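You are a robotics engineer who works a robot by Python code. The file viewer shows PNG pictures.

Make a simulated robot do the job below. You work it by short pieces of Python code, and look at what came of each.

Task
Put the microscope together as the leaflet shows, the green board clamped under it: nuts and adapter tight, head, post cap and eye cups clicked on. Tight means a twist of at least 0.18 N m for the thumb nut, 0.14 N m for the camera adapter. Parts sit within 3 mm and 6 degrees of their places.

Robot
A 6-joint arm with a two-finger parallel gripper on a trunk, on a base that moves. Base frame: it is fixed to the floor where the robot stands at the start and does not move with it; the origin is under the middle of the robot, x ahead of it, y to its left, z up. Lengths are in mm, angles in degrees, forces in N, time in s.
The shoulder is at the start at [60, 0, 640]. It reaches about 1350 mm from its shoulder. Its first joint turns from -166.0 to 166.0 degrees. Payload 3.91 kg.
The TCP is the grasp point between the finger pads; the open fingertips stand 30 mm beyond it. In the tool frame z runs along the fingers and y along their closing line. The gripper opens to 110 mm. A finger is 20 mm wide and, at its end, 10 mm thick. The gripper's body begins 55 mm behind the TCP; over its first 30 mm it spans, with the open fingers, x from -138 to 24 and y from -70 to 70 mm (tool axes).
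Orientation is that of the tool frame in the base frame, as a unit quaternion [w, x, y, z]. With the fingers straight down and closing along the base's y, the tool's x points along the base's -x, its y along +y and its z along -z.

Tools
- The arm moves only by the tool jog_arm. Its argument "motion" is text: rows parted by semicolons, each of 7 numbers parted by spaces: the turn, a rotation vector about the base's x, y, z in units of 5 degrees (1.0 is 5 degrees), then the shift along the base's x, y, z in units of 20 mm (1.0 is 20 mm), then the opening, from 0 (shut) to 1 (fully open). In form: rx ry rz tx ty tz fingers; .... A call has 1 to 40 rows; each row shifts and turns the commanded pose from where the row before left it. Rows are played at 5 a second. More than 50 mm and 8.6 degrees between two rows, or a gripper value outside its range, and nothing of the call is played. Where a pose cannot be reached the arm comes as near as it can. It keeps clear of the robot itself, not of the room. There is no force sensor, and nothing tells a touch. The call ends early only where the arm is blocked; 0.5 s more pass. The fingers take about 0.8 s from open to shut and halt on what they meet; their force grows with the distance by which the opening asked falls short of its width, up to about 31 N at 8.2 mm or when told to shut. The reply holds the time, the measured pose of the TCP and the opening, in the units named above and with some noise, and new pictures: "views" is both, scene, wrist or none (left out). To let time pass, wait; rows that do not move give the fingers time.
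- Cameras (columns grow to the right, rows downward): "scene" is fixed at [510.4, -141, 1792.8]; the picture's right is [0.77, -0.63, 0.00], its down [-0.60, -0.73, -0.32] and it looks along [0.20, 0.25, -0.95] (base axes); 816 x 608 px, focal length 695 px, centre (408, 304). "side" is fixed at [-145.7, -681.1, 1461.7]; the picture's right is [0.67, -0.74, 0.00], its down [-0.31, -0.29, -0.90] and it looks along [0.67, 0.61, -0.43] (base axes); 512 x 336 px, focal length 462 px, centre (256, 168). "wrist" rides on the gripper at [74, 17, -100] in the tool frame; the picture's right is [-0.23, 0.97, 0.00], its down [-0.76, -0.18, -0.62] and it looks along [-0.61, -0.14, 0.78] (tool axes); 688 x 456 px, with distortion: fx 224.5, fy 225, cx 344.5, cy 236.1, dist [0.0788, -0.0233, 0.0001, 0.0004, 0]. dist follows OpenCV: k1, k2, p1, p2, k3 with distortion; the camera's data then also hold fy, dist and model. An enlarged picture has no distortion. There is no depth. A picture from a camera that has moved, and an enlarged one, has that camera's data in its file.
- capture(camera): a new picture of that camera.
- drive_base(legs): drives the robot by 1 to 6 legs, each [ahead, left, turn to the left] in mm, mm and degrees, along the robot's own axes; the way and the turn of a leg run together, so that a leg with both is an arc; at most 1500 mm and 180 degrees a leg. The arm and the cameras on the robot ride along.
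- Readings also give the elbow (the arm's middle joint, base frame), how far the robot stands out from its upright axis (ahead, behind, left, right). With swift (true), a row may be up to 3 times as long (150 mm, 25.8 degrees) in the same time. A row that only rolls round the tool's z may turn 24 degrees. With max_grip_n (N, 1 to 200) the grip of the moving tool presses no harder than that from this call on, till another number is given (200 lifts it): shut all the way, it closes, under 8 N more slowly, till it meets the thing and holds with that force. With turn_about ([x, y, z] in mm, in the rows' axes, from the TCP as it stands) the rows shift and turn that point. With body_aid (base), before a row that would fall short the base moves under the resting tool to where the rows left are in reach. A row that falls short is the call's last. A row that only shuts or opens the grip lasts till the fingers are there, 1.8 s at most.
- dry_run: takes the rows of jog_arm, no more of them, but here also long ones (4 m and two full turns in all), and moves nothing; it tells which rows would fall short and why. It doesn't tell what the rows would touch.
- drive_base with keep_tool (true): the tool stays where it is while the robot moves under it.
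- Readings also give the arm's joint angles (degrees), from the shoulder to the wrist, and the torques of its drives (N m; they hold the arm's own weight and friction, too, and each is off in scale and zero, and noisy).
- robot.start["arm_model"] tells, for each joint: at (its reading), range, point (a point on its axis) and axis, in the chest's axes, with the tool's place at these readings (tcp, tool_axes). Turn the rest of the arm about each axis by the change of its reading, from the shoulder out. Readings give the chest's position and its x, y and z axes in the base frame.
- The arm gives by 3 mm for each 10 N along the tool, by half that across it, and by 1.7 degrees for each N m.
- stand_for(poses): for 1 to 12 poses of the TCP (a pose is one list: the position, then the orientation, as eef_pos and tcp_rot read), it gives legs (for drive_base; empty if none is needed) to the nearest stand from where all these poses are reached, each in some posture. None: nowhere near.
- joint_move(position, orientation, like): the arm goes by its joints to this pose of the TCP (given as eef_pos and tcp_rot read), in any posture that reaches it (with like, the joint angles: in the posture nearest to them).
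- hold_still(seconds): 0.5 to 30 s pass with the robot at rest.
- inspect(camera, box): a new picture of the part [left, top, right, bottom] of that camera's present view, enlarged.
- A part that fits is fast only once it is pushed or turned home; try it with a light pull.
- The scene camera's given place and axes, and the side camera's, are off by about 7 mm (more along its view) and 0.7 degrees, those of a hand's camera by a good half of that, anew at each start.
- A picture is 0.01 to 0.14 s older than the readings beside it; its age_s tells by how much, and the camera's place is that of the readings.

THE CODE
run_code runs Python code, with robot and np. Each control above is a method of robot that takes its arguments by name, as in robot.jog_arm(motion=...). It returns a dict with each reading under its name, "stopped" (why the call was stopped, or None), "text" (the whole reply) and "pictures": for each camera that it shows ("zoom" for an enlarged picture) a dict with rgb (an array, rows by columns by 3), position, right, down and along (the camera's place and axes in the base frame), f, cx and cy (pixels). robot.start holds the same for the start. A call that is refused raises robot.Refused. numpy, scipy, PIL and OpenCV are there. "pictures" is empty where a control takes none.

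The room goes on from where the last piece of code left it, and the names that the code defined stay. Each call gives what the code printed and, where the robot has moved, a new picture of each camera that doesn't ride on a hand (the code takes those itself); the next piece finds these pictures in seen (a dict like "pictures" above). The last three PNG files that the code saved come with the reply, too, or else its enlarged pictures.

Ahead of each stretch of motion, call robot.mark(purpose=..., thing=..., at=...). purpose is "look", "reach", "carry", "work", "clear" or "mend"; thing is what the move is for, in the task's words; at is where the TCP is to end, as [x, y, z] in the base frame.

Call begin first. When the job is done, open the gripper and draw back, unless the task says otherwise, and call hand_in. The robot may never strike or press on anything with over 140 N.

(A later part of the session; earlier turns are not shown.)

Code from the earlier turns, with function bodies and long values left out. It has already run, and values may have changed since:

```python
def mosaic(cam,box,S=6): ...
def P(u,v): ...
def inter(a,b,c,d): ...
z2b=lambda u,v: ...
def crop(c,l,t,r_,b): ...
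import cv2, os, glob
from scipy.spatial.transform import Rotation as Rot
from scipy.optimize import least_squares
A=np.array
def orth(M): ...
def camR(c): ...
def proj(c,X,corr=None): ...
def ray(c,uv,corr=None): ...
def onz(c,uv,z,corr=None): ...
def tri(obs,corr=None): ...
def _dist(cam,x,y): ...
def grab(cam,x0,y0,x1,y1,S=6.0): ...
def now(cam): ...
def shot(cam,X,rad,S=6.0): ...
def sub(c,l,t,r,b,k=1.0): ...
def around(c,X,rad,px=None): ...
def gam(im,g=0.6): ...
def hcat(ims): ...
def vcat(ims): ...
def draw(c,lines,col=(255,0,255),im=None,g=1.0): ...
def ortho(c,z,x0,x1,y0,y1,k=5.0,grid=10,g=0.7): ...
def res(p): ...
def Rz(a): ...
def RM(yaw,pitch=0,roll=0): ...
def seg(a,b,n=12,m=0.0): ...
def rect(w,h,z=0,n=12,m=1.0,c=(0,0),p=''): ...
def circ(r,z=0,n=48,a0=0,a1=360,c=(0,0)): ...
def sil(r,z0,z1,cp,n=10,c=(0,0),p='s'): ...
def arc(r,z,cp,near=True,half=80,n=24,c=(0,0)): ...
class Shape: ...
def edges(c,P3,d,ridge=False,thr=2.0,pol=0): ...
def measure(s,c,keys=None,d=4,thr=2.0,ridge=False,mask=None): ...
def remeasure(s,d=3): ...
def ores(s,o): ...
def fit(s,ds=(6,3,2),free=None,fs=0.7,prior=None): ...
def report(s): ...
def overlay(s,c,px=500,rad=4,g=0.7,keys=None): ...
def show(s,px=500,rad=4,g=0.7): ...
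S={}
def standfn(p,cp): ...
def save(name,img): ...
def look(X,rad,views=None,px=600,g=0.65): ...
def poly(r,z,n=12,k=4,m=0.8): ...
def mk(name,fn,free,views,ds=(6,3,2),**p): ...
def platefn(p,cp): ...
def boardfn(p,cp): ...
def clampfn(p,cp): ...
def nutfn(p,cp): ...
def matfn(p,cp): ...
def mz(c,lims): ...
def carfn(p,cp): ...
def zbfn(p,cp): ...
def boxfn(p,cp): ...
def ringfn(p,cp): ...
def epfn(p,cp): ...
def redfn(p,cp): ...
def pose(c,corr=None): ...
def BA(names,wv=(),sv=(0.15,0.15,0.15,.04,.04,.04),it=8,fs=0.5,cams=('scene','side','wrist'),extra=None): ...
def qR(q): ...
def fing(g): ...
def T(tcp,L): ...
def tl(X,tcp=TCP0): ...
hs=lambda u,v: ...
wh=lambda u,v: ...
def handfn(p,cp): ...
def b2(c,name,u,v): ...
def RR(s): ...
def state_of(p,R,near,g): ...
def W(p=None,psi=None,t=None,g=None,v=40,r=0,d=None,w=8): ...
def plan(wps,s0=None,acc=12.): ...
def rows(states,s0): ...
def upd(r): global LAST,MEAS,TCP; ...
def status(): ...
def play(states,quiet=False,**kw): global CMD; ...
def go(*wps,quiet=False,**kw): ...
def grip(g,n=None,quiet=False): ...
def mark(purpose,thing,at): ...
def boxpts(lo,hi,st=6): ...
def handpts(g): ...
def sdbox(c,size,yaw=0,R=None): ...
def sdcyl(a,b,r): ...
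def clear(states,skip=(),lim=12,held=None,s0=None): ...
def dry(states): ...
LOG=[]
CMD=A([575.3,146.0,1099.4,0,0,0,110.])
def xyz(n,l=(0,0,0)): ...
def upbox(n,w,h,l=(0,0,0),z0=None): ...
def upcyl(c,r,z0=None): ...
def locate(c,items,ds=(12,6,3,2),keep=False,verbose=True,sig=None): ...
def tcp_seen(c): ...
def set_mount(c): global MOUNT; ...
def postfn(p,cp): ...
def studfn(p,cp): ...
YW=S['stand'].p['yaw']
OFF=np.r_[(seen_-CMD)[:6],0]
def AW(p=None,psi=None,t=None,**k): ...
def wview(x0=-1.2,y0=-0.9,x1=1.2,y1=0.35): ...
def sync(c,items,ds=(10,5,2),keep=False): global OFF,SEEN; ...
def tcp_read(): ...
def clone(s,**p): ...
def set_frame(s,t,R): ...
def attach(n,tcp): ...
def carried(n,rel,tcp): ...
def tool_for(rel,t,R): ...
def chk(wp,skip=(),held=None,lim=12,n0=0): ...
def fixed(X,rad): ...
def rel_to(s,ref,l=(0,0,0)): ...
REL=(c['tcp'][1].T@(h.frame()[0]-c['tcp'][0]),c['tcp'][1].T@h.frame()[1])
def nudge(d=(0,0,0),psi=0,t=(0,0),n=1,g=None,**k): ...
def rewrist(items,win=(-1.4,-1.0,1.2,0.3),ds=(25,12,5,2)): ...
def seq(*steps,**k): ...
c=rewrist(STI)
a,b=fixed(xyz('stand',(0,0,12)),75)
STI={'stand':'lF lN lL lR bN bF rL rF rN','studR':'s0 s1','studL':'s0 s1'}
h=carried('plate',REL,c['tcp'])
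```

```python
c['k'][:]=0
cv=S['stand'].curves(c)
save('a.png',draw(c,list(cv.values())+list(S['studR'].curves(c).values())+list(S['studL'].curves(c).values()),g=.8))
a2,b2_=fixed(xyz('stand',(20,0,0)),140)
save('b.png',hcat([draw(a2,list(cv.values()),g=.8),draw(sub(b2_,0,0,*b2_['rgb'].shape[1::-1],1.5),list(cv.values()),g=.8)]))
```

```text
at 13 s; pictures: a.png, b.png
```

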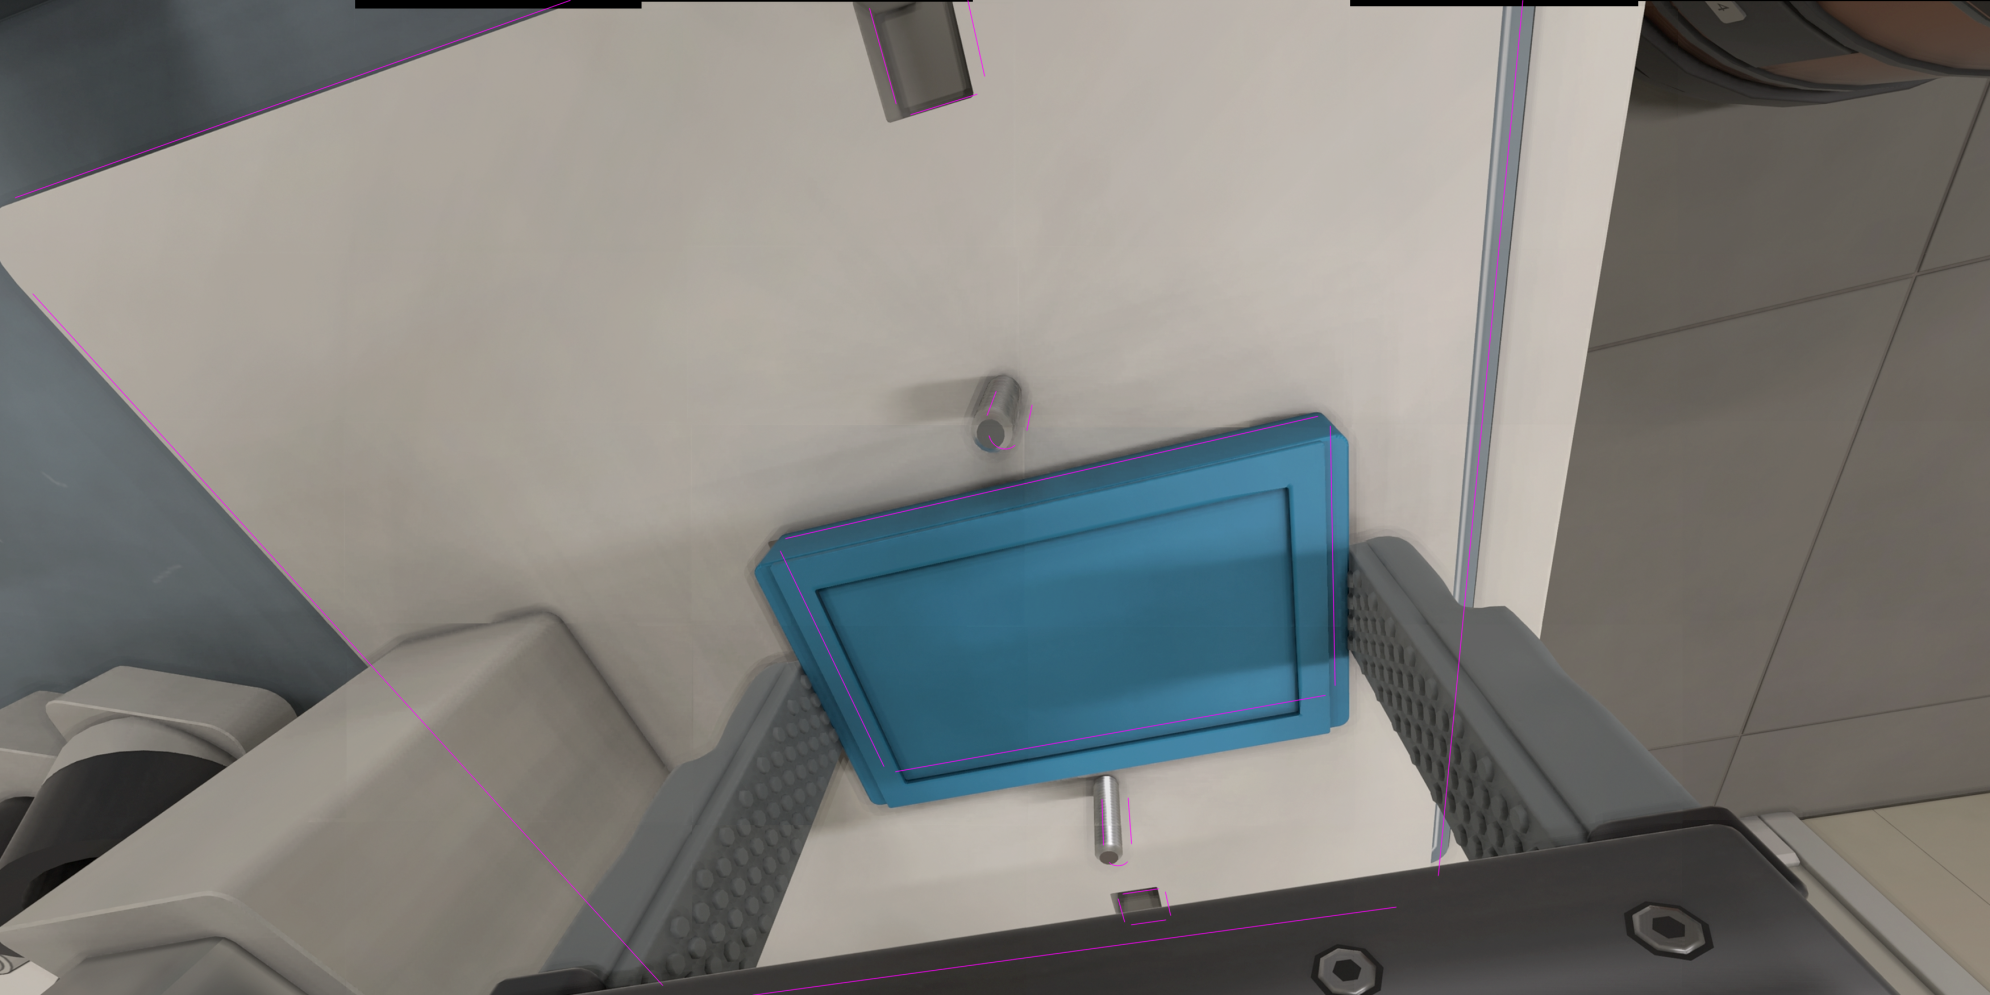

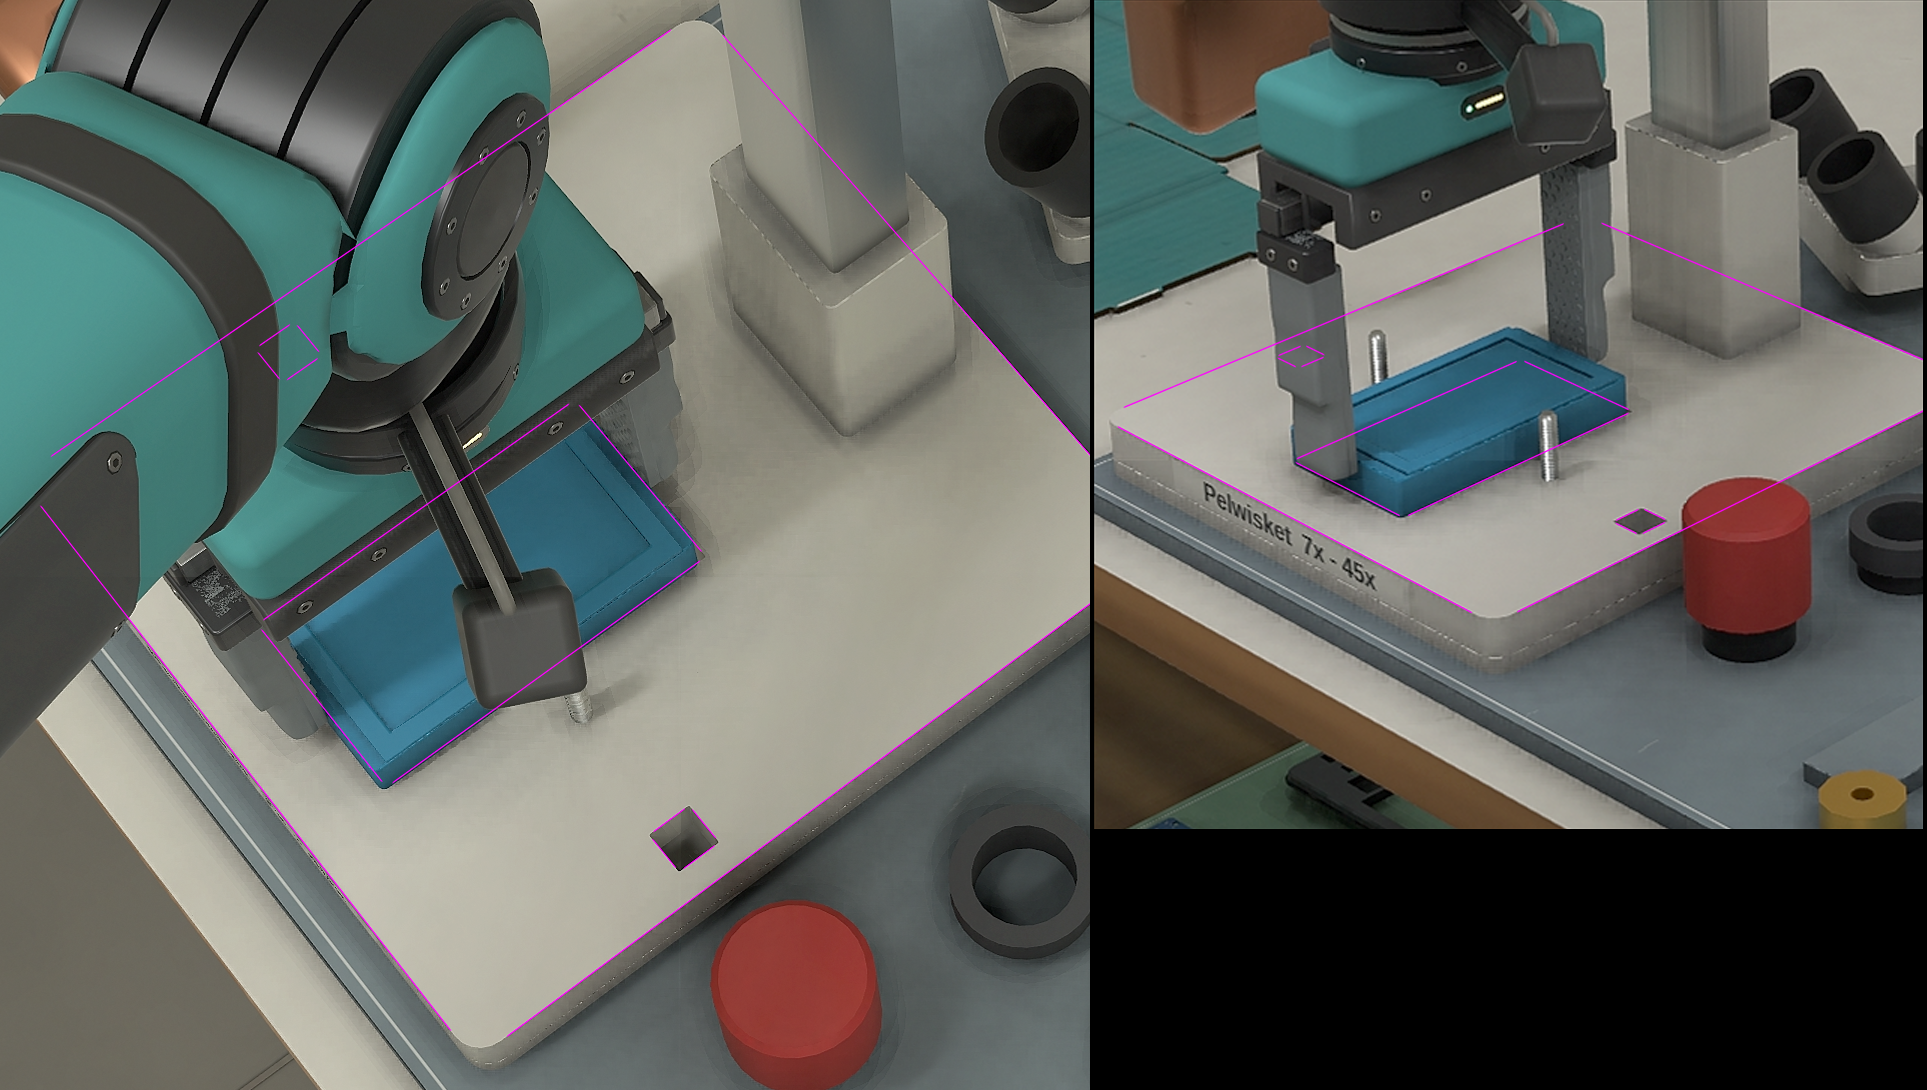

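```python
lib6=r'''
def irls(f,x0,pri,fs,it=6,eps=1e-3,xc=None):
    x=A(x0,float).copy();xc=x.copy() if xc is None else A(xc,float);pri=A(pri,float)
    for _ in range(it):
        r=f(x);J=np.stack([(f(x+eps*e)-r)/eps for e in np.eye(len(x))],1);w=1/(1+(r/fs)**2)/max(fs,0.6)**2/3
        Hh=J.T@(J*w[:,None])+np.diag(1/pri**2);x=x-np.linalg.solve(Hh,J.T@(w*r)+(x-xc)/pri**2)
    f(x);return x,np.sqrt(np.diag(np.linalg.inv(Hh)))
def gradimg(c,sg):
    key='_g%.1f'%sg
    if key not in c:
        I=cv2.GaussianBlur(np.sqrt(c['rgb'].astype(np.float32)+4)*16,(0,0),sg);gx=cv2.Sobel(I,-1,1,0)/8*sg;gy=cv2.Sobel(I,-1,0,1)/8*sg
        c[key]=(gx,gy)
    return c[key]
def coarse(sets,rng=3.5,step=0.35,rz=None):
    """world shift of the model points that best meets edges; sets: [(view,[curves])]"""
    g=np.arange(-rng,rng+1e-6,step);gz=g if rz is None else np.arange(-rz,rz+1e-6,step)
    D=np.stack(np.meshgrid(g,g,gz,indexing='ij'),-1).reshape(-1,3);sc=np.zeros(len(D))
    for c,cs in sets:
        X=np.concatenate(cs);n=[]
        for P3 in cs:
            t=np.gradient(proj(c,P3),axis=0);t/=np.linalg.norm(t,axis=1,keepdims=True)+1e-9;n.append(np.stack([-t[:,1],t[:,0]],1))
        n=np.concatenate(n);uv=proj(c,X);Hh,Ww=c['rgb'].shape[:2];ok=(uv[:,0]>0)&(uv[:,1]>0)&(uv[:,0]<Ww)&(uv[:,1]<Hh);X=X[ok];n=n[ok];uv=uv[ok]
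        if not len(X): continue
        J=np.stack([proj(c,X+e)-uv for e in np.eye(3)],-1);sg=float(np.clip(round(np.median(np.linalg.norm(J,axis=1).max(1))*step*0.6),1,3))
        gx,gy=gradimg(c,sg);U=(uv[None]+np.einsum('nij,dj->dni',J,D)-0.5).astype(np.float32)
        a=cv2.remap(gx,U[...,0],U[...,1],cv2.INTER_LINEAR);b=cv2.remap(gy,U[...,0],U[...,1],cv2.INTER_LINEAR)
        v=np.sqrt(((a*n[None,:,0,None]+b*n[None,:,1,None])**2).mean(-1));sc+=np.tanh(v/8).sum(1)
    sc*=1-0.04*(D**2).sum(1)/rng**2
    return D[sc.argmax()]
def sel(s,c,ks):
    cv=s.curves(c);return [cv[k] for k in(ks.split() if ks else cv)]
def locate(c,items,ds=(5,3,2),keep=False,verbose=True,sig=(3,3,3,.08,.08,.08),rng=3.5):
    c.setdefault('k',np.zeros(6));k=c['k'];k[:]=0
    d=coarse([(c,sum([sel(S[n],c,ks) for n,ks in items.items()],[]))],rng);k[:3]=-d@c['_R']
    for d in ds:
        for n,ks in items.items(): measure(S[n],c,ks,d)
        ob=[(S[n],o) for n in items for o in S[n].obs if o['c'] is c]
        def f(x):
            k[:]=x;return np.concatenate([ores(s,o) for s,o in ob])
        x,sd=irls(f,k,sig,max(0.6,d/4),4,xc=np.zeros(6))
    if verbose: print('view k',k.round(2),'sd',sd[:3].round(2),' '.join('%s:%d/%.2f'%(n,len(ores(s,o)),np.median(abs(ores(s,o)))) for n,(s,o) in zip(items,ob) if len(ores(s,o))))
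    if not keep:
        for n in items: S[n].obs=[o for o in S[n].obs if o['c'] is not c]
def sync(c,items,ds=(5,3,2),keep=False,**k):
    global OFF,SEEN
    locate(c,items,ds,keep=keep,**k);c['tcp']=tcp_seen(c);SEEN=state_of(*c['tcp'],CMD[3],MEAS[6]);OFF=np.r_[(SEEN-CMD)[:6],0]
    print('seen',SEEN.round(2),'seen-meas',(SEEN-MEAS)[:6].round(2),'seen-cmd',OFF[:6].round(2))
def rewrist(items,win=(-1.4,-1.0,1.2,0.3),**k):
    c=wview(*win);sync(c,items,**k);return c
def track(s,views,free='x y z yaw pitch roll',rng=2.5,ds=(4,2,2),ang=2.0,pos=5.0,pri={}):
    """pose of a known shape from [(view,keys)]"""
    s.free=free.split();s.obs=[]
    if rng:
        d=coarse([(c,sel(s,c,ks)) for c,ks in views],rng,rng/10,None if 'z' in s.free else 0)
        for k,x in zip('xyz',d): s.p[k]+=x
    x0=[s.p[k] for k in s.free]
    for d in ds:
        for c,ks in views: measure(s,c,ks,d)
        def f(x):
            s.p.update(zip(s.free,x));return np.concatenate([ores(s,o) for o in s.obs])
        x,sd=irls(f,[s.p[k] for k in s.free],[pri.get(k,ang if k in('yaw','pitch','roll') else pos) for k in s.free],max(0.6,d/4),4,xc=x0)
    print(' '.join('%s=%.2f(%.2f)'%a for a in zip(s.free,x,sd)),'|',' '.join('%s:%d/%.2f'%(o['c']['name'],len(ores(s,o)),np.median(abs(ores(s,o)))) for o in s.obs if len(ores(s,o))))
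    return s
def relof(s,tcp):
    t,R=s.frame();return tcp[1].T@(t-tcp[0]),tcp[1].T@R
'''
open('lib6.py','w').write(lib6);exec(lib6)
STI={'stand':'lF lN lR bN bF bR rL rF rN','studR':'s0 s1','studL':'s0 s1'}
sync(c,STI)
h=carried('plate',REL,c['tcp']);print(rel_to(h,S['stand']))
track(h,[(c,'iN iF iL rL rR oN oF'),(a,'iF oF'),(b,'iF iL')]);print(rel_to(h,S['stand']))
save('a.png',show(h,640))
```

```text
view k [ 2.03  0.06 -1.02 -0.02 -0.05  0.02] sd [0.05 0.1  0.04] stand:63/0.14 studR:18/0.99 studL:20/0.27
seen [653.81 265.93 847.98  89.18  -0.3   -0.28  99.4 ] seen-meas [-0.19 -0.47 -0.22  0.07  0.03  0.04] seen-cmd [-0.86  0.19  1.68 -0.11 -0.1   0.12]
[-1.87 -0.94 15.32 -0.08 -0.08  0.02]
x=653.69(0.04) y=263.67(0.04) z=823.31(0.06) yaw=-1.19(0.07) pitch=-0.27(0.12) roll=0.05(0.09) | wrist:92/0.30 scene:25/0.27 side:26/0.13
[-2.   -0.93 15.3  -0.19 -0.27  0.05]
at 13 s; pictures: a.png
```

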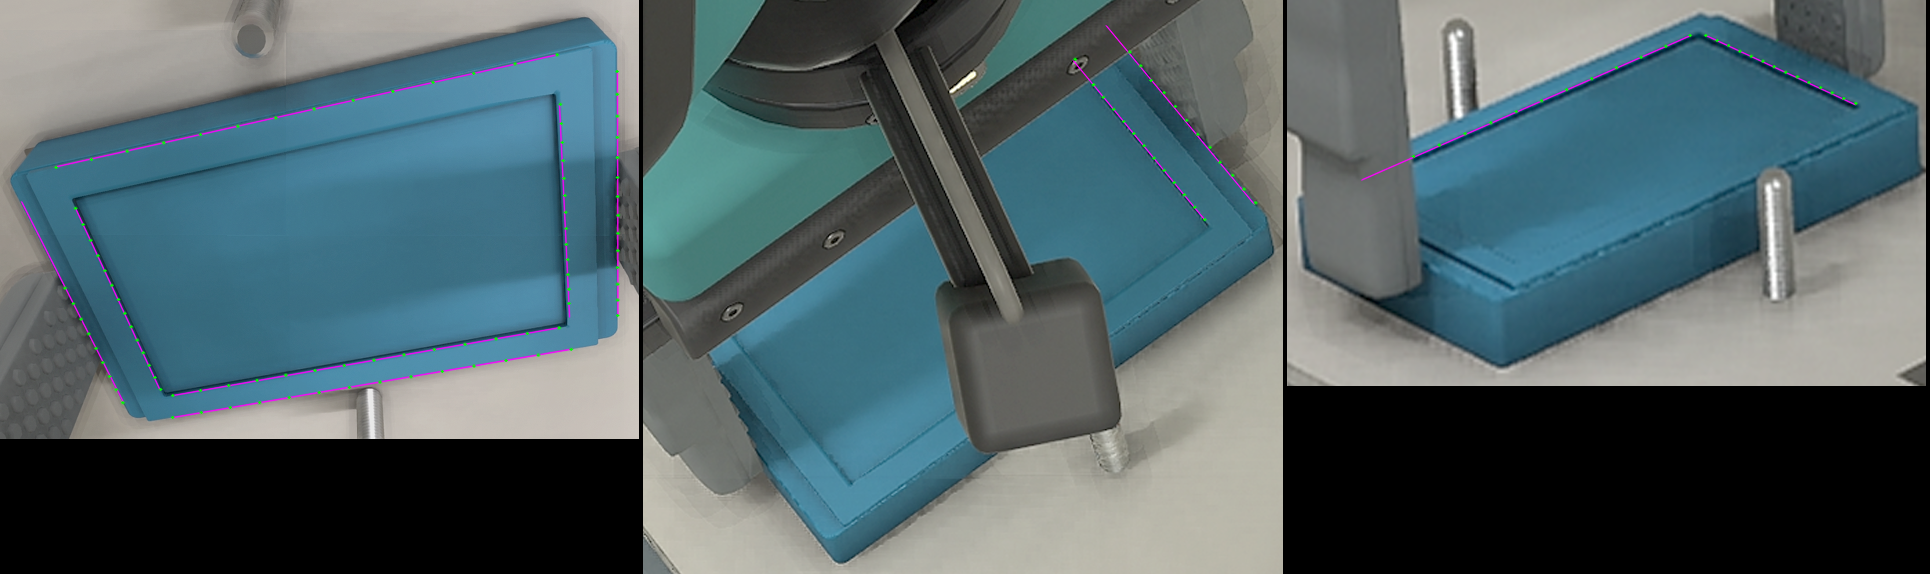

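```python
mark('mend','blue plate',CMD[:3]+[0,0,3])
seq((0,0,2.8))
def hold(s=0.5,quiet=False):
    upd(robot.hold_still(seconds=s))
    if not quiet: status()
def probe(items=None):
    c=rewrist(items or STI,verbose=False);print('   cam-read',tcp_read().round(2)[:6],'chest',LAST['chest position'],LAST['chest axes'][2],LAST['joint angles']);return c
c=probe()
hold(0.5);c=probe()
hold(1.0);c=probe()
```

```text
t=13.3 meas [653.7, 266.4, 849.8, 89.11, -0.33, -0.32, 99.4] err [-0.97, 0.66, 0.7, -0.19, -0.13, 0.08] tq [0.42, -34.87, -0.36, -21.0, 0.21, -0.45, -0.12] j6 -64.7 
seen [654.04 266.11 850.14  89.17  -0.3   -0.3   99.4 ] seen-meas [ 0.34 -0.29  0.34  0.06  0.02  0.02] seen-cmd [-0.63  0.37  1.04 -0.12 -0.1   0.1 ]
   cam-read [654.62 266.08 849.58  89.13  -0.42  -0.34] chest [62.7, 1.1, 638.6] [0.0034, 0.0011, 1.0] [-24.3, 7.4, 0.0, 104.7, -0.5, 67.4, -64.7]
t=13.8 meas [653.7, 266.4, 849.8, 89.11, -0.33, -0.32, 99.4] err [-0.97, 0.66, 0.7, -0.19, -0.13, 0.08] tq [0.28, -34.54, 0.11, -21.03, 0.16, -0.36, -0.06] j6 -64.7 
seen [654.06 266.11 850.13  89.18  -0.31  -0.29  99.4 ] seen-meas [ 0.36 -0.29  0.33  0.07  0.02  0.03] seen-cmd [-0.61  0.37  1.03 -0.12 -0.11  0.11]
   cam-read [654.6  266.07 849.57  89.14  -0.43  -0.34] chest [62.7, 1.1, 638.6] [0.0034, 0.0011, 1.0] [-24.3, 7.4, 0.0, 104.7, -0.5, 67.5, -64.7]
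t=14.8 meas [653.7, 266.4, 849.8, 89.11, -0.33, -0.32, 99.4] err [-0.97, 0.66, 0.7, -0.19, -0.13, 0.08] tq [0.34, -34.34, -0.5, -20.92, 0.26, -0.38, -0.06] j6 -64.7 
seen [654.06 266.08 850.12  89.18  -0.3   -0.29  99.4 ] seen-meas [ 0.36 -0.32  0.32  0.07  0.02  0.04] seen-cmd [-0.61  0.34  1.02 -0.12 -0.1   0.11]
   cam-read [654.6  266.07 849.47  89.13  -0.43  -0.33] chest [62.7, 1.1, 638.6] [0.0034, 0.0011, 1.0] [-24.3, 7.4, 0.0, 104.7, -0.5, 67.5, -64.7]
at 15 s; pictures: scene, side, 511_zoom.png, 512_zoom.png, 513_zoom.png
```

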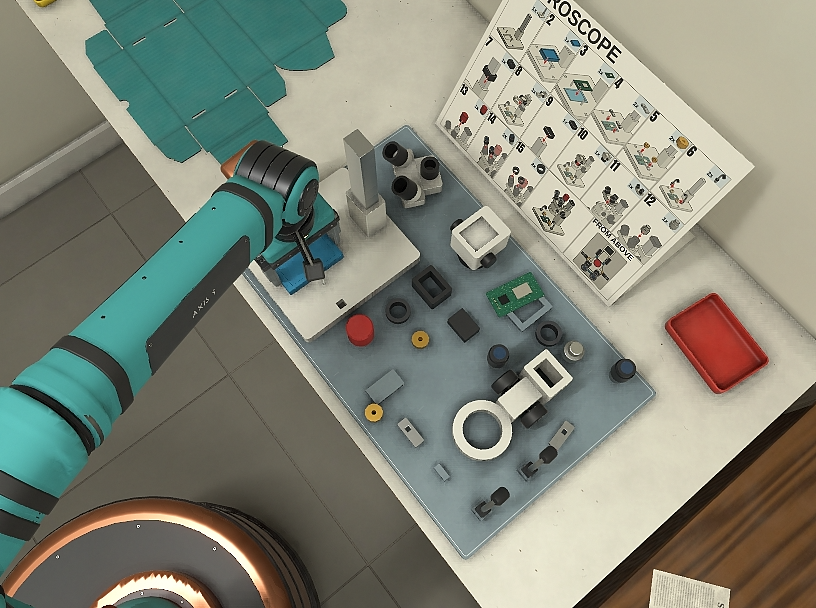

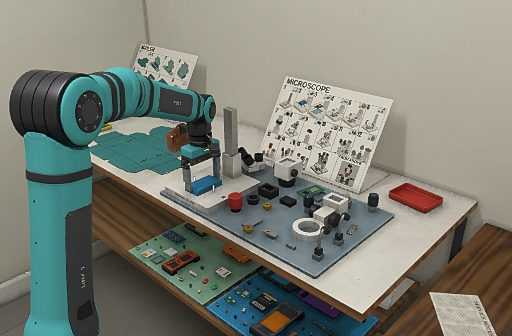

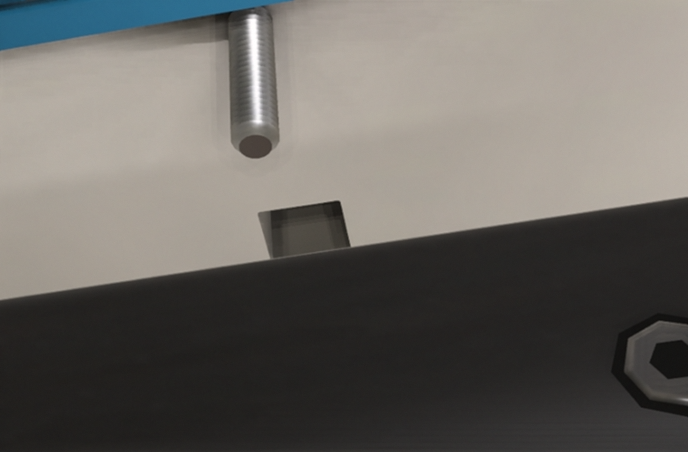

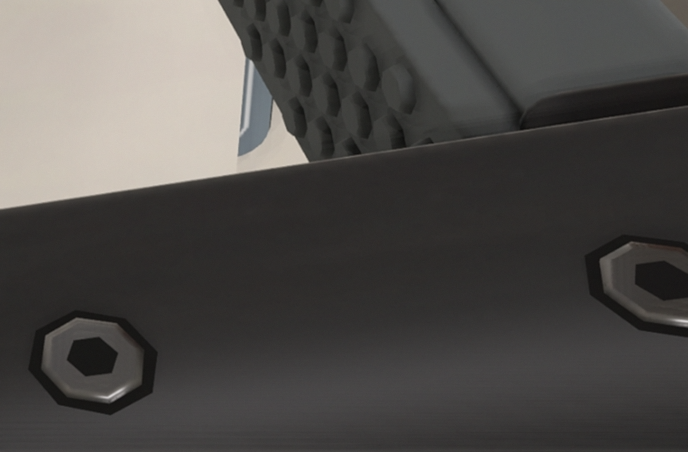

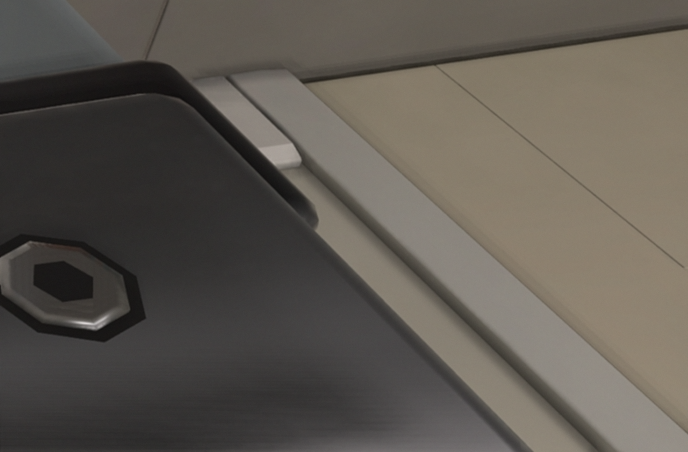

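```python
am=robot.start['arm_model'];JI=[0,1,3,4,5,6]
CH=A(robot.start['chest position']);
def fk(q):
    p=A(am['tcp'],float);R=orth(A(am['tool_axes']).T)
    for j,a in list(zip(JI,q))[::-1]:
        ax=A(am['axis'][j]);Q=Rot.from_rotvec(ax/np.linalg.norm(ax)*np.radians(a-am['at'][j])).as_matrix();o=A(am['point'][j]);p=o+Q@(p-o);R=Q@R
    return p+CH+[3.3,0.2,-4.4],R
def ik(s,q0=None):
    q0=A([-np.degrees(np.arctan2(s[1],s[0]-60)),8,100,0,70,np.degrees(np.arctan2(s[1],s[0]-60))-s[3]]) if q0 is None else q0
    def f(q):
        p,R=fk(q);return np.r_[p-s[:3],np.degrees(Rot.from_matrix(R@RR(s).T).as_rotvec())*10]
    return least_squares(f,q0,xtol=1e-12,ftol=1e-12).x
data=[([700.05,2.61,925,82.13,0,0],[700.05,2.61,880,82.13,0,0],[700.31,2.48,881.62,81.92,.13,.29]),
(None,[699.65,2.28,825.88,82.34,-.13,-.29],[698.23,2.08,827.96,82.4,-.25,-.07]),
([656.05,267.17,870,89.05,0,-.2],[656.05,267.17,851.4,89.05,0,-.2],[656.96,268.61,851.06,89.14,.03,.06]),
(None,[654.96,265.18,849.8,89.15,-.2,-.4],[656.12,266.15,849.62,89.13,-.29,-.23]),
(None,[654.67,265.74,846.3,89.3,-.2,-.4],[653.81,265.93,847.98,89.18,-.3,-.28]),
(None,[654.67,265.74,849.1,89.3,-.2,-.4],[654.06,266.11,850.13,89.18,-.3,-.29])]
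pv=None
for a_,c_,s_ in data:
    qa=ik(A(a_)) if a_ else pv;qc=ik(A(c_));qs=ik(A(s_));print('move',(qc-qa).round(3),'err',(qs-qc).round(3));pv=qc
```

```text
move [ 0.002  0.912  3.722 -0.001 -4.634  0.   ] err [ 0.054  0.083 -0.273  0.138  0.48   0.111]
move [-0.011  1.423  4.188 -0.146 -5.901 -0.135] err [-0.021 -0.127 -0.075 -0.131  0.423  0.015]
move [-0.001  0.501  1.404 -0.001 -1.905  0.003] err [-0.04   0.215 -0.23   0.145  0.239 -0.104]
move [ 0.037 -0.154  0.366 -0.286 -0.312 -0.028] err [-0.04   0.203 -0.232 -0.013  0.221  0.064]
move [-0.056  0.099  0.261 -0.001 -0.359 -0.092] err [-0.06  -0.065 -0.104 -0.045  0.32   0.195]
move [ 0.    -0.082 -0.205  0.001  0.287 -0.002] err [-0.066 -0.02  -0.088 -0.049  0.25   0.204]
at 15 s; pictures: none, as the robot has not moved
```

```python
print(rel_to(carried('plate',REL,c['tcp']),S['stand']))
seq((1.75,0.75,-0.6,0.1),(0,0,-0.5))
c=probe();print(rel_to(carried('plate',REL,c['tcp']),S['stand']))
save('a.png',look(xyz('stand',(0,0,5)),58,[c],650))
```

```text
[-1.63 -0.8  17.47 -0.09 -0.08  0.01]
t=15.5 meas [653.5, 266.2, 847.8, 89.11, -0.33, -0.32, 99.4] err [-2.93, -0.26, -0.2, -0.29, -0.13, 0.08] tq [0.42, -33.85, -0.28, -21.41, 0.21, -0.38, -0.24] j6 -64.7 
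seen [654.35 266.13 848.32  89.18  -0.3   -0.27  99.4 ] seen-meas [ 0.85 -0.07  0.52  0.07  0.03  0.05] seen-cmd [-2.08 -0.33  0.32 -0.22 -0.1   0.13]
   cam-read [653.39 265.62 846.84  89.14  -0.34  -0.22] chest [62.7, 1.1, 638.6] [0.0034, 0.0011, 1.0] [-24.3, 7.5, 0.0, 104.8, -0.5, 67.3, -64.7]
[-1.34 -0.73 15.66 -0.09 -0.07  0.02]
at 16 s; pictures: scene, side, a.png
```

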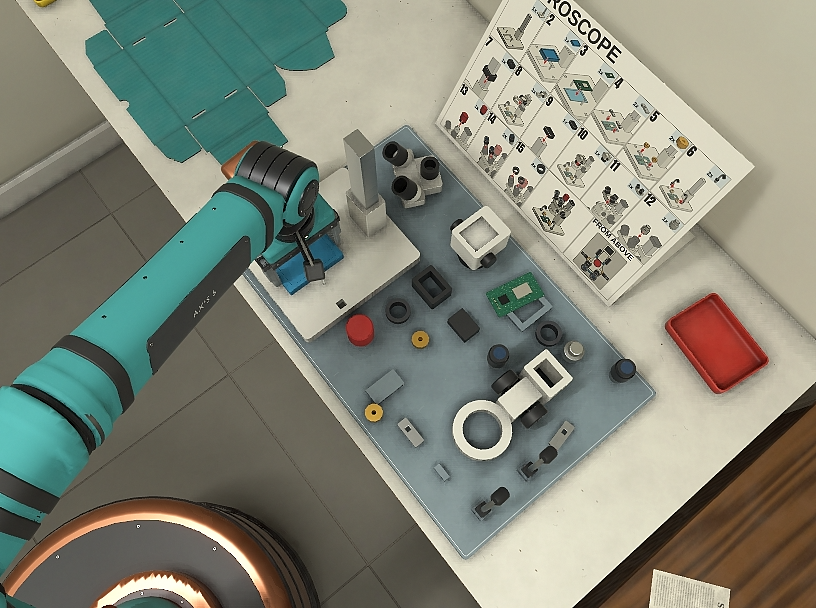

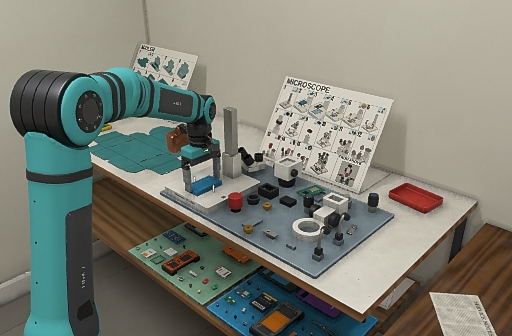

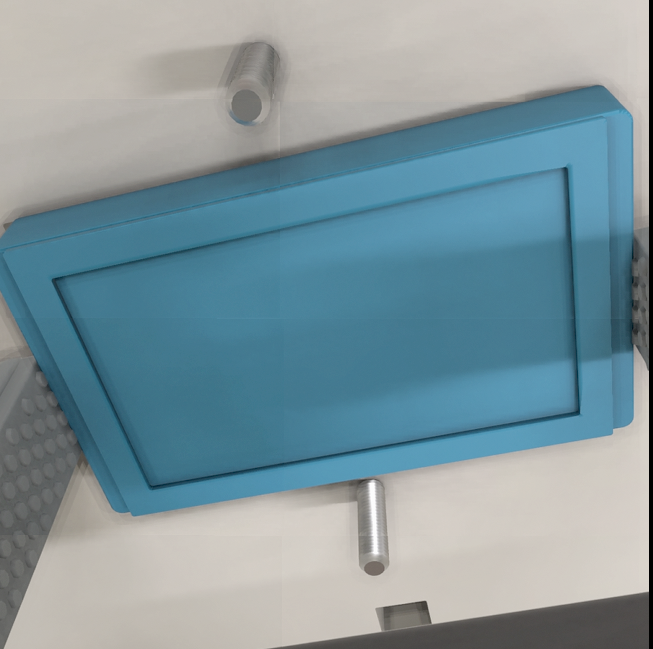

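```python
TR_=[]
def step(*steps,items=None,**k):
    global c
    b0=(SEEN.copy(),MEAS.copy(),tcp_read(),CMD.copy());seq(*steps,**k);c=probe(items);d=(CMD-b0[3])[:4]
    print('   cmd',d.round(2),'actual',(SEEN-b0[0])[:4].round(2),'miss',((SEEN-b0[0])[:4]-d).round(2),'| prev meas err',(b0[1]-b0[0])[:3].round(2),'prev cam err',(b0[2]-b0[0])[:3].round(2))
    TR_.append((b0,CMD.copy(),SEEN.copy()))
step((1.34,0.73,1.2),(0,0,0));print(rel_to(carried('plate',REL,c['tcp']),S['stand']))
save('a.png',look(xyz('stand',(0,0,5)),58,[c],500))
```

```text
t=16.1 meas [656.6, 267.3, 849.6, 89.11, -0.33, -0.32, 99.4] err [-1.19, 0.13, 0.4, -0.29, -0.13, 0.08] tq [0.4, -34.97, 0.13, -20.83, 0.15, -0.52, 0.0] j6 -64.7 
seen [656.84 267.18 849.76  89.17  -0.34  -0.26  99.4 ] seen-meas [ 0.24 -0.12  0.16  0.06 -0.01  0.06] seen-cmd [-0.94  0.02  0.56 -0.23 -0.14  0.14]
   cam-read [657.49 267.43 849.2   89.17  -0.46  -0.24] chest [62.7, 1.1, 638.6] [0.0035, 0.0012, 1.0] [-24.3, 7.7, 0.0, 104.4, -0.5, 67.5, -64.7]
   cmd [1.35 0.71 1.2  0.  ] actual [ 2.49  1.05  1.44 -0.01] miss [ 1.14  0.34  0.24 -0.01] | prev meas err [-0.85  0.07 -0.52] prev cam err [-0.96 -0.51 -1.48]
[ 1.12  0.34 17.1  -0.1  -0.05 -0.02]
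at 16 s; pictures: scene, side, a.png
```

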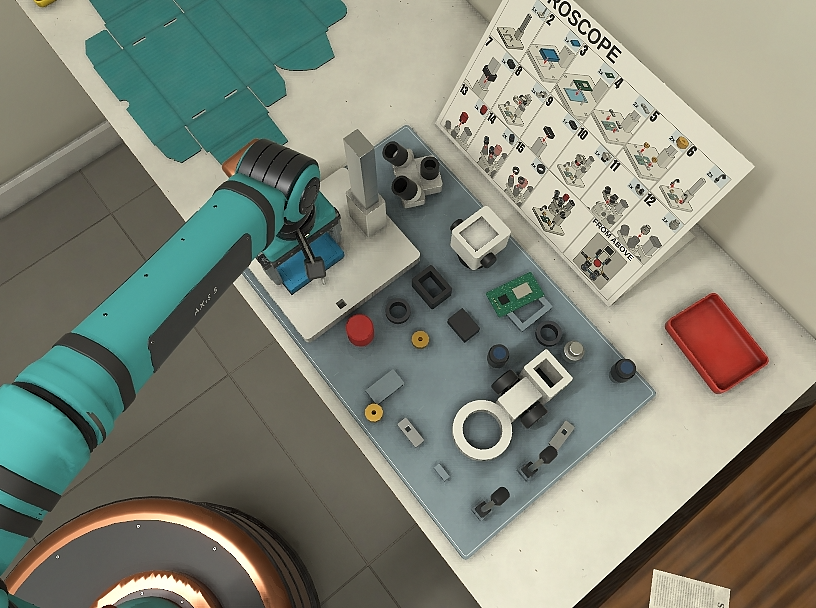

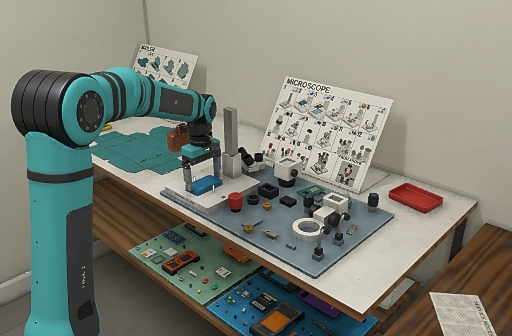

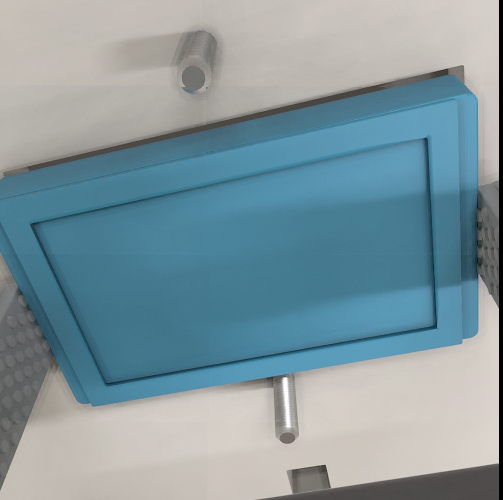

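```python
hold(1.0);c=probe()
hold(1.0);c=probe()
pv=None
for cm,se in [([656.05,267.17,851.4,89.05,0,-.2],[656.96,268.61,851.06,89.14,.03,.06]),([654.96,265.18,849.8,89.15,-.2,-.4],[656.12,266.15,849.62,89.13,-.29,-.23]),([654.67,265.74,846.3,89.3,-.2,-.4],[653.81,265.93,847.98,89.18,-.3,-.28]),([654.67,265.74,849.1,89.3,-.2,-.4],[654.06,266.11,850.13,89.18,-.3,-.29]),(TR_[0][0][3],TR_[0][0][0]),(CMD,TR_[0][2]),(CMD,SEEN)]:
    qc=ik(A(cm));qs=ik(A(se));print('cmd',qc.round(3),'act',qs.round(3),'err',(qs-qc).round(3))
save('a.png',look(xyz('stand',(0,0,5)),58,[c],300))
```

```text
t=17.1 meas [656.5, 267.3, 849.6, 89.11, -0.33, -0.32, 99.4] err [-1.29, 0.13, 0.4, -0.29, -0.13, 0.08] tq [0.45, -34.86, 0.34, -20.02, 0.16, -0.47, -0.02] j6 -64.7 
seen [656.75 267.21 849.75  89.17  -0.34  -0.27  99.4 ] seen-meas [ 0.25 -0.09  0.15  0.06 -0.02  0.05] seen-cmd [-1.03  0.04  0.55 -0.22 -0.14  0.13]
   cam-read [657.4  267.43 849.2   89.18  -0.46  -0.25] chest [62.7, 1.1, 638.6] [0.0034, 0.0011, 1.0] [-24.3, 7.7, 0.0, 104.4, -0.5, 67.5, -64.7]
t=18.1 meas [656.5, 267.3, 849.6, 89.11, -0.33, -0.32, 99.4] err [-1.29, 0.13, 0.4, -0.29, -0.13, 0.08] tq [1.58, -34.63, 0.02, -21.02, 0.14, -0.38, -0.04] j6 -64.7 
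seen [656.77 267.18 849.77  89.18  -0.33  -0.27  99.4 ] seen-meas [ 0.27 -0.12  0.17  0.07 -0.01  0.05] seen-cmd [-1.02  0.01  0.57 -0.22 -0.13  0.13]
   cam-read [657.4  267.43 849.2   89.18  -0.46  -0.25] chest [62.7, 1.1, 638.6] [0.0034, 0.0011, 1.0] [-24.3, 7.7, 0.0, 104.4, -0.5, 67.5, -64.7]
cmd [-24.23    7.739 104.376  -0.049  67.854 -64.795] act [-24.27    7.954 104.146   0.095  68.093 -64.899] err [-0.04   0.215 -0.23   0.145  0.239 -0.104]
cmd [-24.193   7.584 104.742  -0.335  67.542 -64.823] act [-24.233   7.788 104.511  -0.348  67.763 -64.759] err [-0.04   0.203 -0.232 -0.013  0.221  0.064]
cmd [-24.249   7.683 105.003  -0.337  67.183 -64.915] act [-24.309   7.619 104.899  -0.381  67.502 -64.72 ] err [-0.06  -0.065 -0.104 -0.045  0.32   0.195]
cmd [-24.249   7.601 104.798  -0.336  67.47  -64.917] act [-24.315   7.581 104.71   -0.385  67.72  -64.713] err [-0.066 -0.02  -0.088 -0.049  0.25   0.204]
cmd [-24.243   7.809 104.661  -0.336  67.399 -65.018] act [-24.305   7.664 104.805  -0.379  67.557 -64.721] err [-0.062 -0.145  0.144 -0.043  0.159  0.297]
cmd [-24.25    7.915 104.399  -0.336  67.555 -65.012] act [-24.307   7.882 104.379  -0.407  67.795 -64.703] err [-0.056 -0.033 -0.02  -0.072  0.24   0.309]
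cmd [-24.25    7.915 104.399  -0.336  67.555 -65.012] act [-24.309   7.872 104.39   -0.408  67.784 -64.708] err [-0.059 -0.043 -0.009 -0.072  0.228  0.303]
at 18 s; pictures: scene, side, a.png
```

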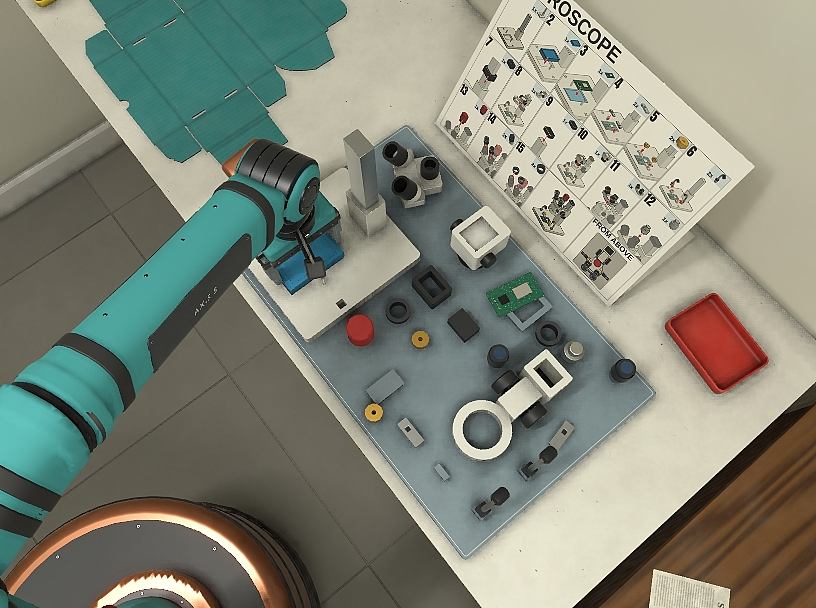

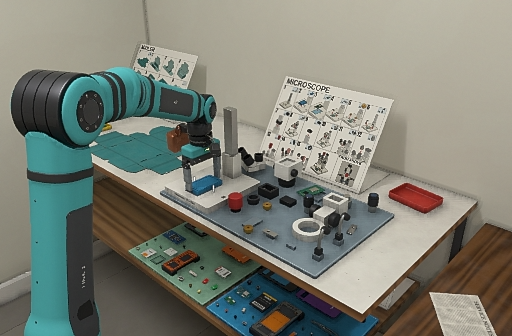

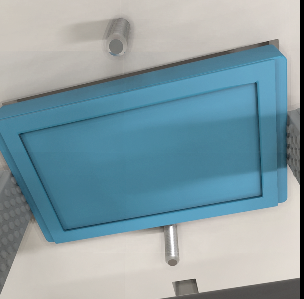

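```python
step((-0.35,-0.11,-0.2),(-0.35,-0.11,-0.2),(-0.35,-0.11,-0.2),(0,0,0));print(rel_to(carried('plate',REL,c['tcp']),S['stand']))
save('a.png',look(xyz('stand',(0,0,5)),58,[c],300))
```

```text
t=18.9 meas [657.0, 267.3, 849.4, 89.11, -0.33, -0.32, 99.4] err [0.27, 0.45, 0.8, -0.29, -0.13, 0.08] tq [0.29, -34.27, -0.12, -20.08, 0.22, -0.42, -0.04] j6 -64.7 
seen [656.33 266.44 849.06  89.18  -0.32  -0.27  99.4 ] seen-meas [-0.67 -0.86 -0.34  0.07  0.01  0.05] seen-cmd [-0.4  -0.42  0.46 -0.22 -0.12  0.13]
   cam-read [656.82 265.84 847.57  89.18  -0.39  -0.21] chest [62.7, 1.1, 638.6] [0.0034, 0.0011, 1.0] [-24.3, 7.7, 0.0, 104.6, -0.5, 67.4, -64.7]
   cmd [-1.06 -0.31 -0.6   0.  ] actual [-0.44 -0.74 -0.71  0.  ] miss [ 0.61 -0.43 -0.11  0.  ] | prev meas err [-0.27  0.12 -0.17] prev cam err [ 0.63  0.25 -0.57]
[ 0.63 -0.4  16.4  -0.09 -0.07 -0.  ]
at 19 s; pictures: scene, side, a.png
```

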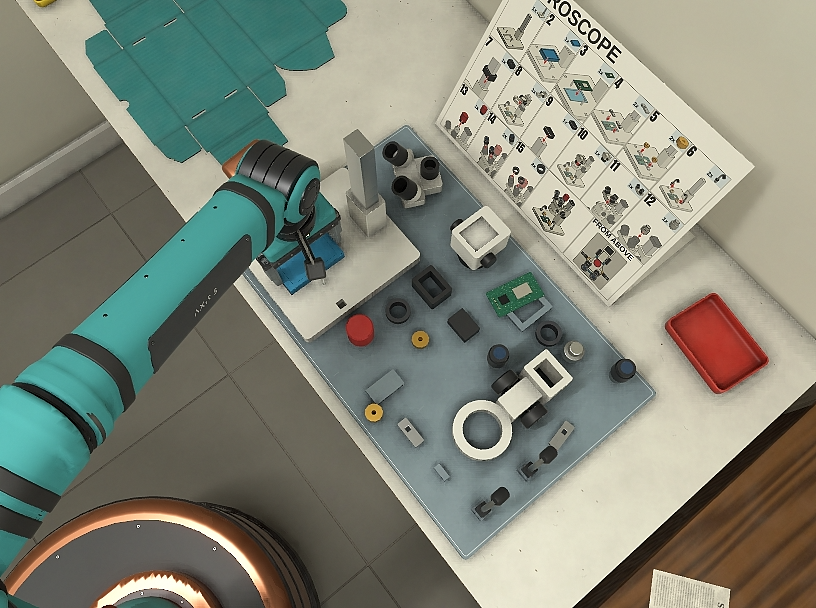

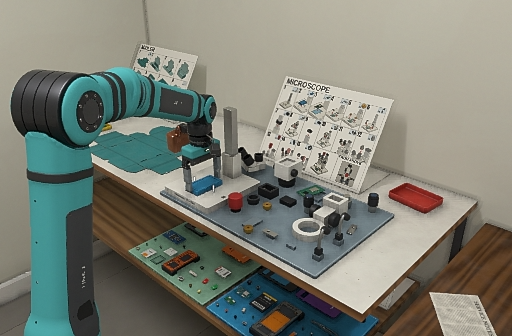

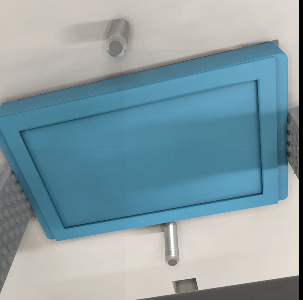

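```python
step((0,0,0),(0,0,0));print(rel_to(carried('plate',REL,c['tcp']),S['stand']))
step((0,0,-0.3),(0,0,0));print(rel_to(carried('plate',REL,c['tcp']),S['stand']))
save('a.png',look(xyz('stand',(0,0,5)),58,[c],300))
```

```text
t=19.4 meas [657.0, 267.3, 849.4, 89.11, -0.33, -0.32, 99.4] err [0.27, 0.45, 0.8, -0.29, -0.13, 0.08] tq [0.81, -34.88, -0.15, -21.2, 0.25, -0.45, -0.18] j6 -64.7 
seen [656.34 266.45 849.05  89.18  -0.32  -0.27  99.4 ] seen-meas [-0.66 -0.85 -0.35  0.07  0.01  0.05] seen-cmd [-0.39 -0.4   0.45 -0.22 -0.12  0.13]
   cam-read [656.82 265.84 847.46  89.18  -0.4   -0.21] chest [62.7, 1.1, 638.6] [0.0034, 0.0011, 1.0] [-24.3, 7.7, 0.0, 104.6, -0.5, 67.4, -64.7]
   cmd [0. 0. 0. 0.] actual [ 0.01  0.02 -0.   -0.  ] miss [ 0.01  0.02 -0.   -0.  ] | prev meas err [0.67 0.86 0.34] prev cam err [ 0.49 -0.59 -1.49]
[ 0.63 -0.39 16.39 -0.09 -0.07 -0.  ]
t=20.1 meas [654.5, 266.6, 849.2, 89.11, -0.33, -0.32, 99.4] err [-2.23, -0.25, 0.9, -0.29, -0.13, 0.08] tq [0.8, -34.43, -0.26, -20.35, 0.32, -0.5, -0.06] j6 -64.6 
seen [655.78 267.14 849.3   89.17  -0.32  -0.28  99.4 ] seen-meas [1.28 0.54 0.1  0.06 0.   0.05] seen-cmd [-0.95  0.28  1.   -0.22 -0.12  0.12]
   cam-read [656.81 267.49 847.85  89.12  -0.41  -0.21] chest [62.7, 1.1, 638.6] [0.0034, 0.0011, 1.0] [-24.3, 7.6, 0.0, 104.6, -0.5, 67.4, -64.6]
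   cmd [ 0.   0.  -0.3  0. ] actual [-0.56  0.69  0.24 -0.01] miss [-0.56  0.69  0.54 -0.01] | prev meas err [0.66 0.85 0.35] prev cam err [ 0.48 -0.61 -1.59]
[ 0.07  0.29 16.64 -0.09 -0.07 -0.01]
at 20 s; pictures: scene, side, a.png
```

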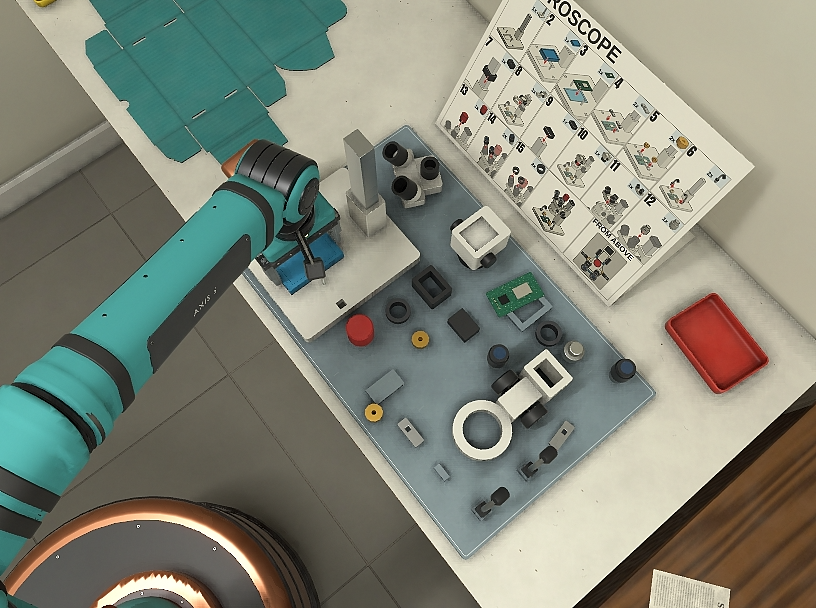

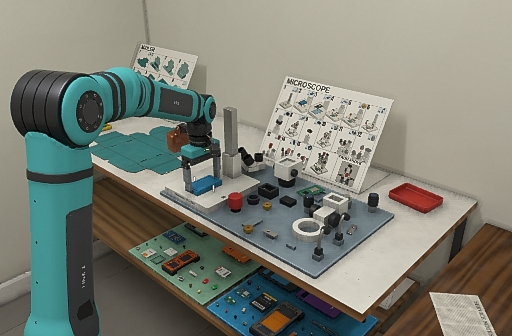

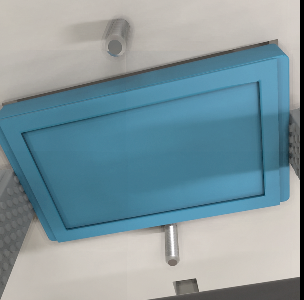

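```python
mark('carry','blue plate',CMD[:3]+[0,0,-11])
step((0,-0.05,-0.7),(0,0,-0.8),(0,0,-0.8),(0,0,-0.8),(0,0,0));print(rel_to(carried('plate',REL,c['tcp']),S['stand']))
a,b=fixed(xyz('stand',(0,0,12)),70)
save('a.png',look(xyz('stand',(0,0,5)),58,[c,a,b],500))
```

```text
t=21.3 meas [655.3, 267.1, 846.0, 89.11, -0.33, -0.32, 99.4] err [-1.43, 0.3, 0.8, -0.29, -0.13, 0.08] tq [1.56, -34.42, -0.58, -21.31, 0.18, -0.34, 0.06] j6 -64.7 
seen [655.78 266.68 846.07  89.22  -0.3   -0.31  99.4 ] seen-meas [ 0.48 -0.42  0.07  0.11  0.02  0.02] seen-cmd [-0.95 -0.12  0.87 -0.17 -0.1   0.09]
   cam-read [656.66 266.78 845.6   89.23  -0.32  -0.33] chest [62.7, 1.2, 638.6] [0.0034, 0.0012, 1.0] [-24.3, 7.7, 0.0, 104.8, -0.5, 67.1, -64.7]
   cmd [-0.   -0.05 -3.1   0.  ] actual [-0.   -0.45 -3.23  0.05] miss [-0.   -0.4  -0.13  0.05] | prev meas err [-1.28 -0.54 -0.1 ] prev cam err [ 1.03  0.35 -1.45]
[ 0.09 -0.16 13.41 -0.04 -0.1   0.01]
at 21 s; pictures: scene, side, a.png
```

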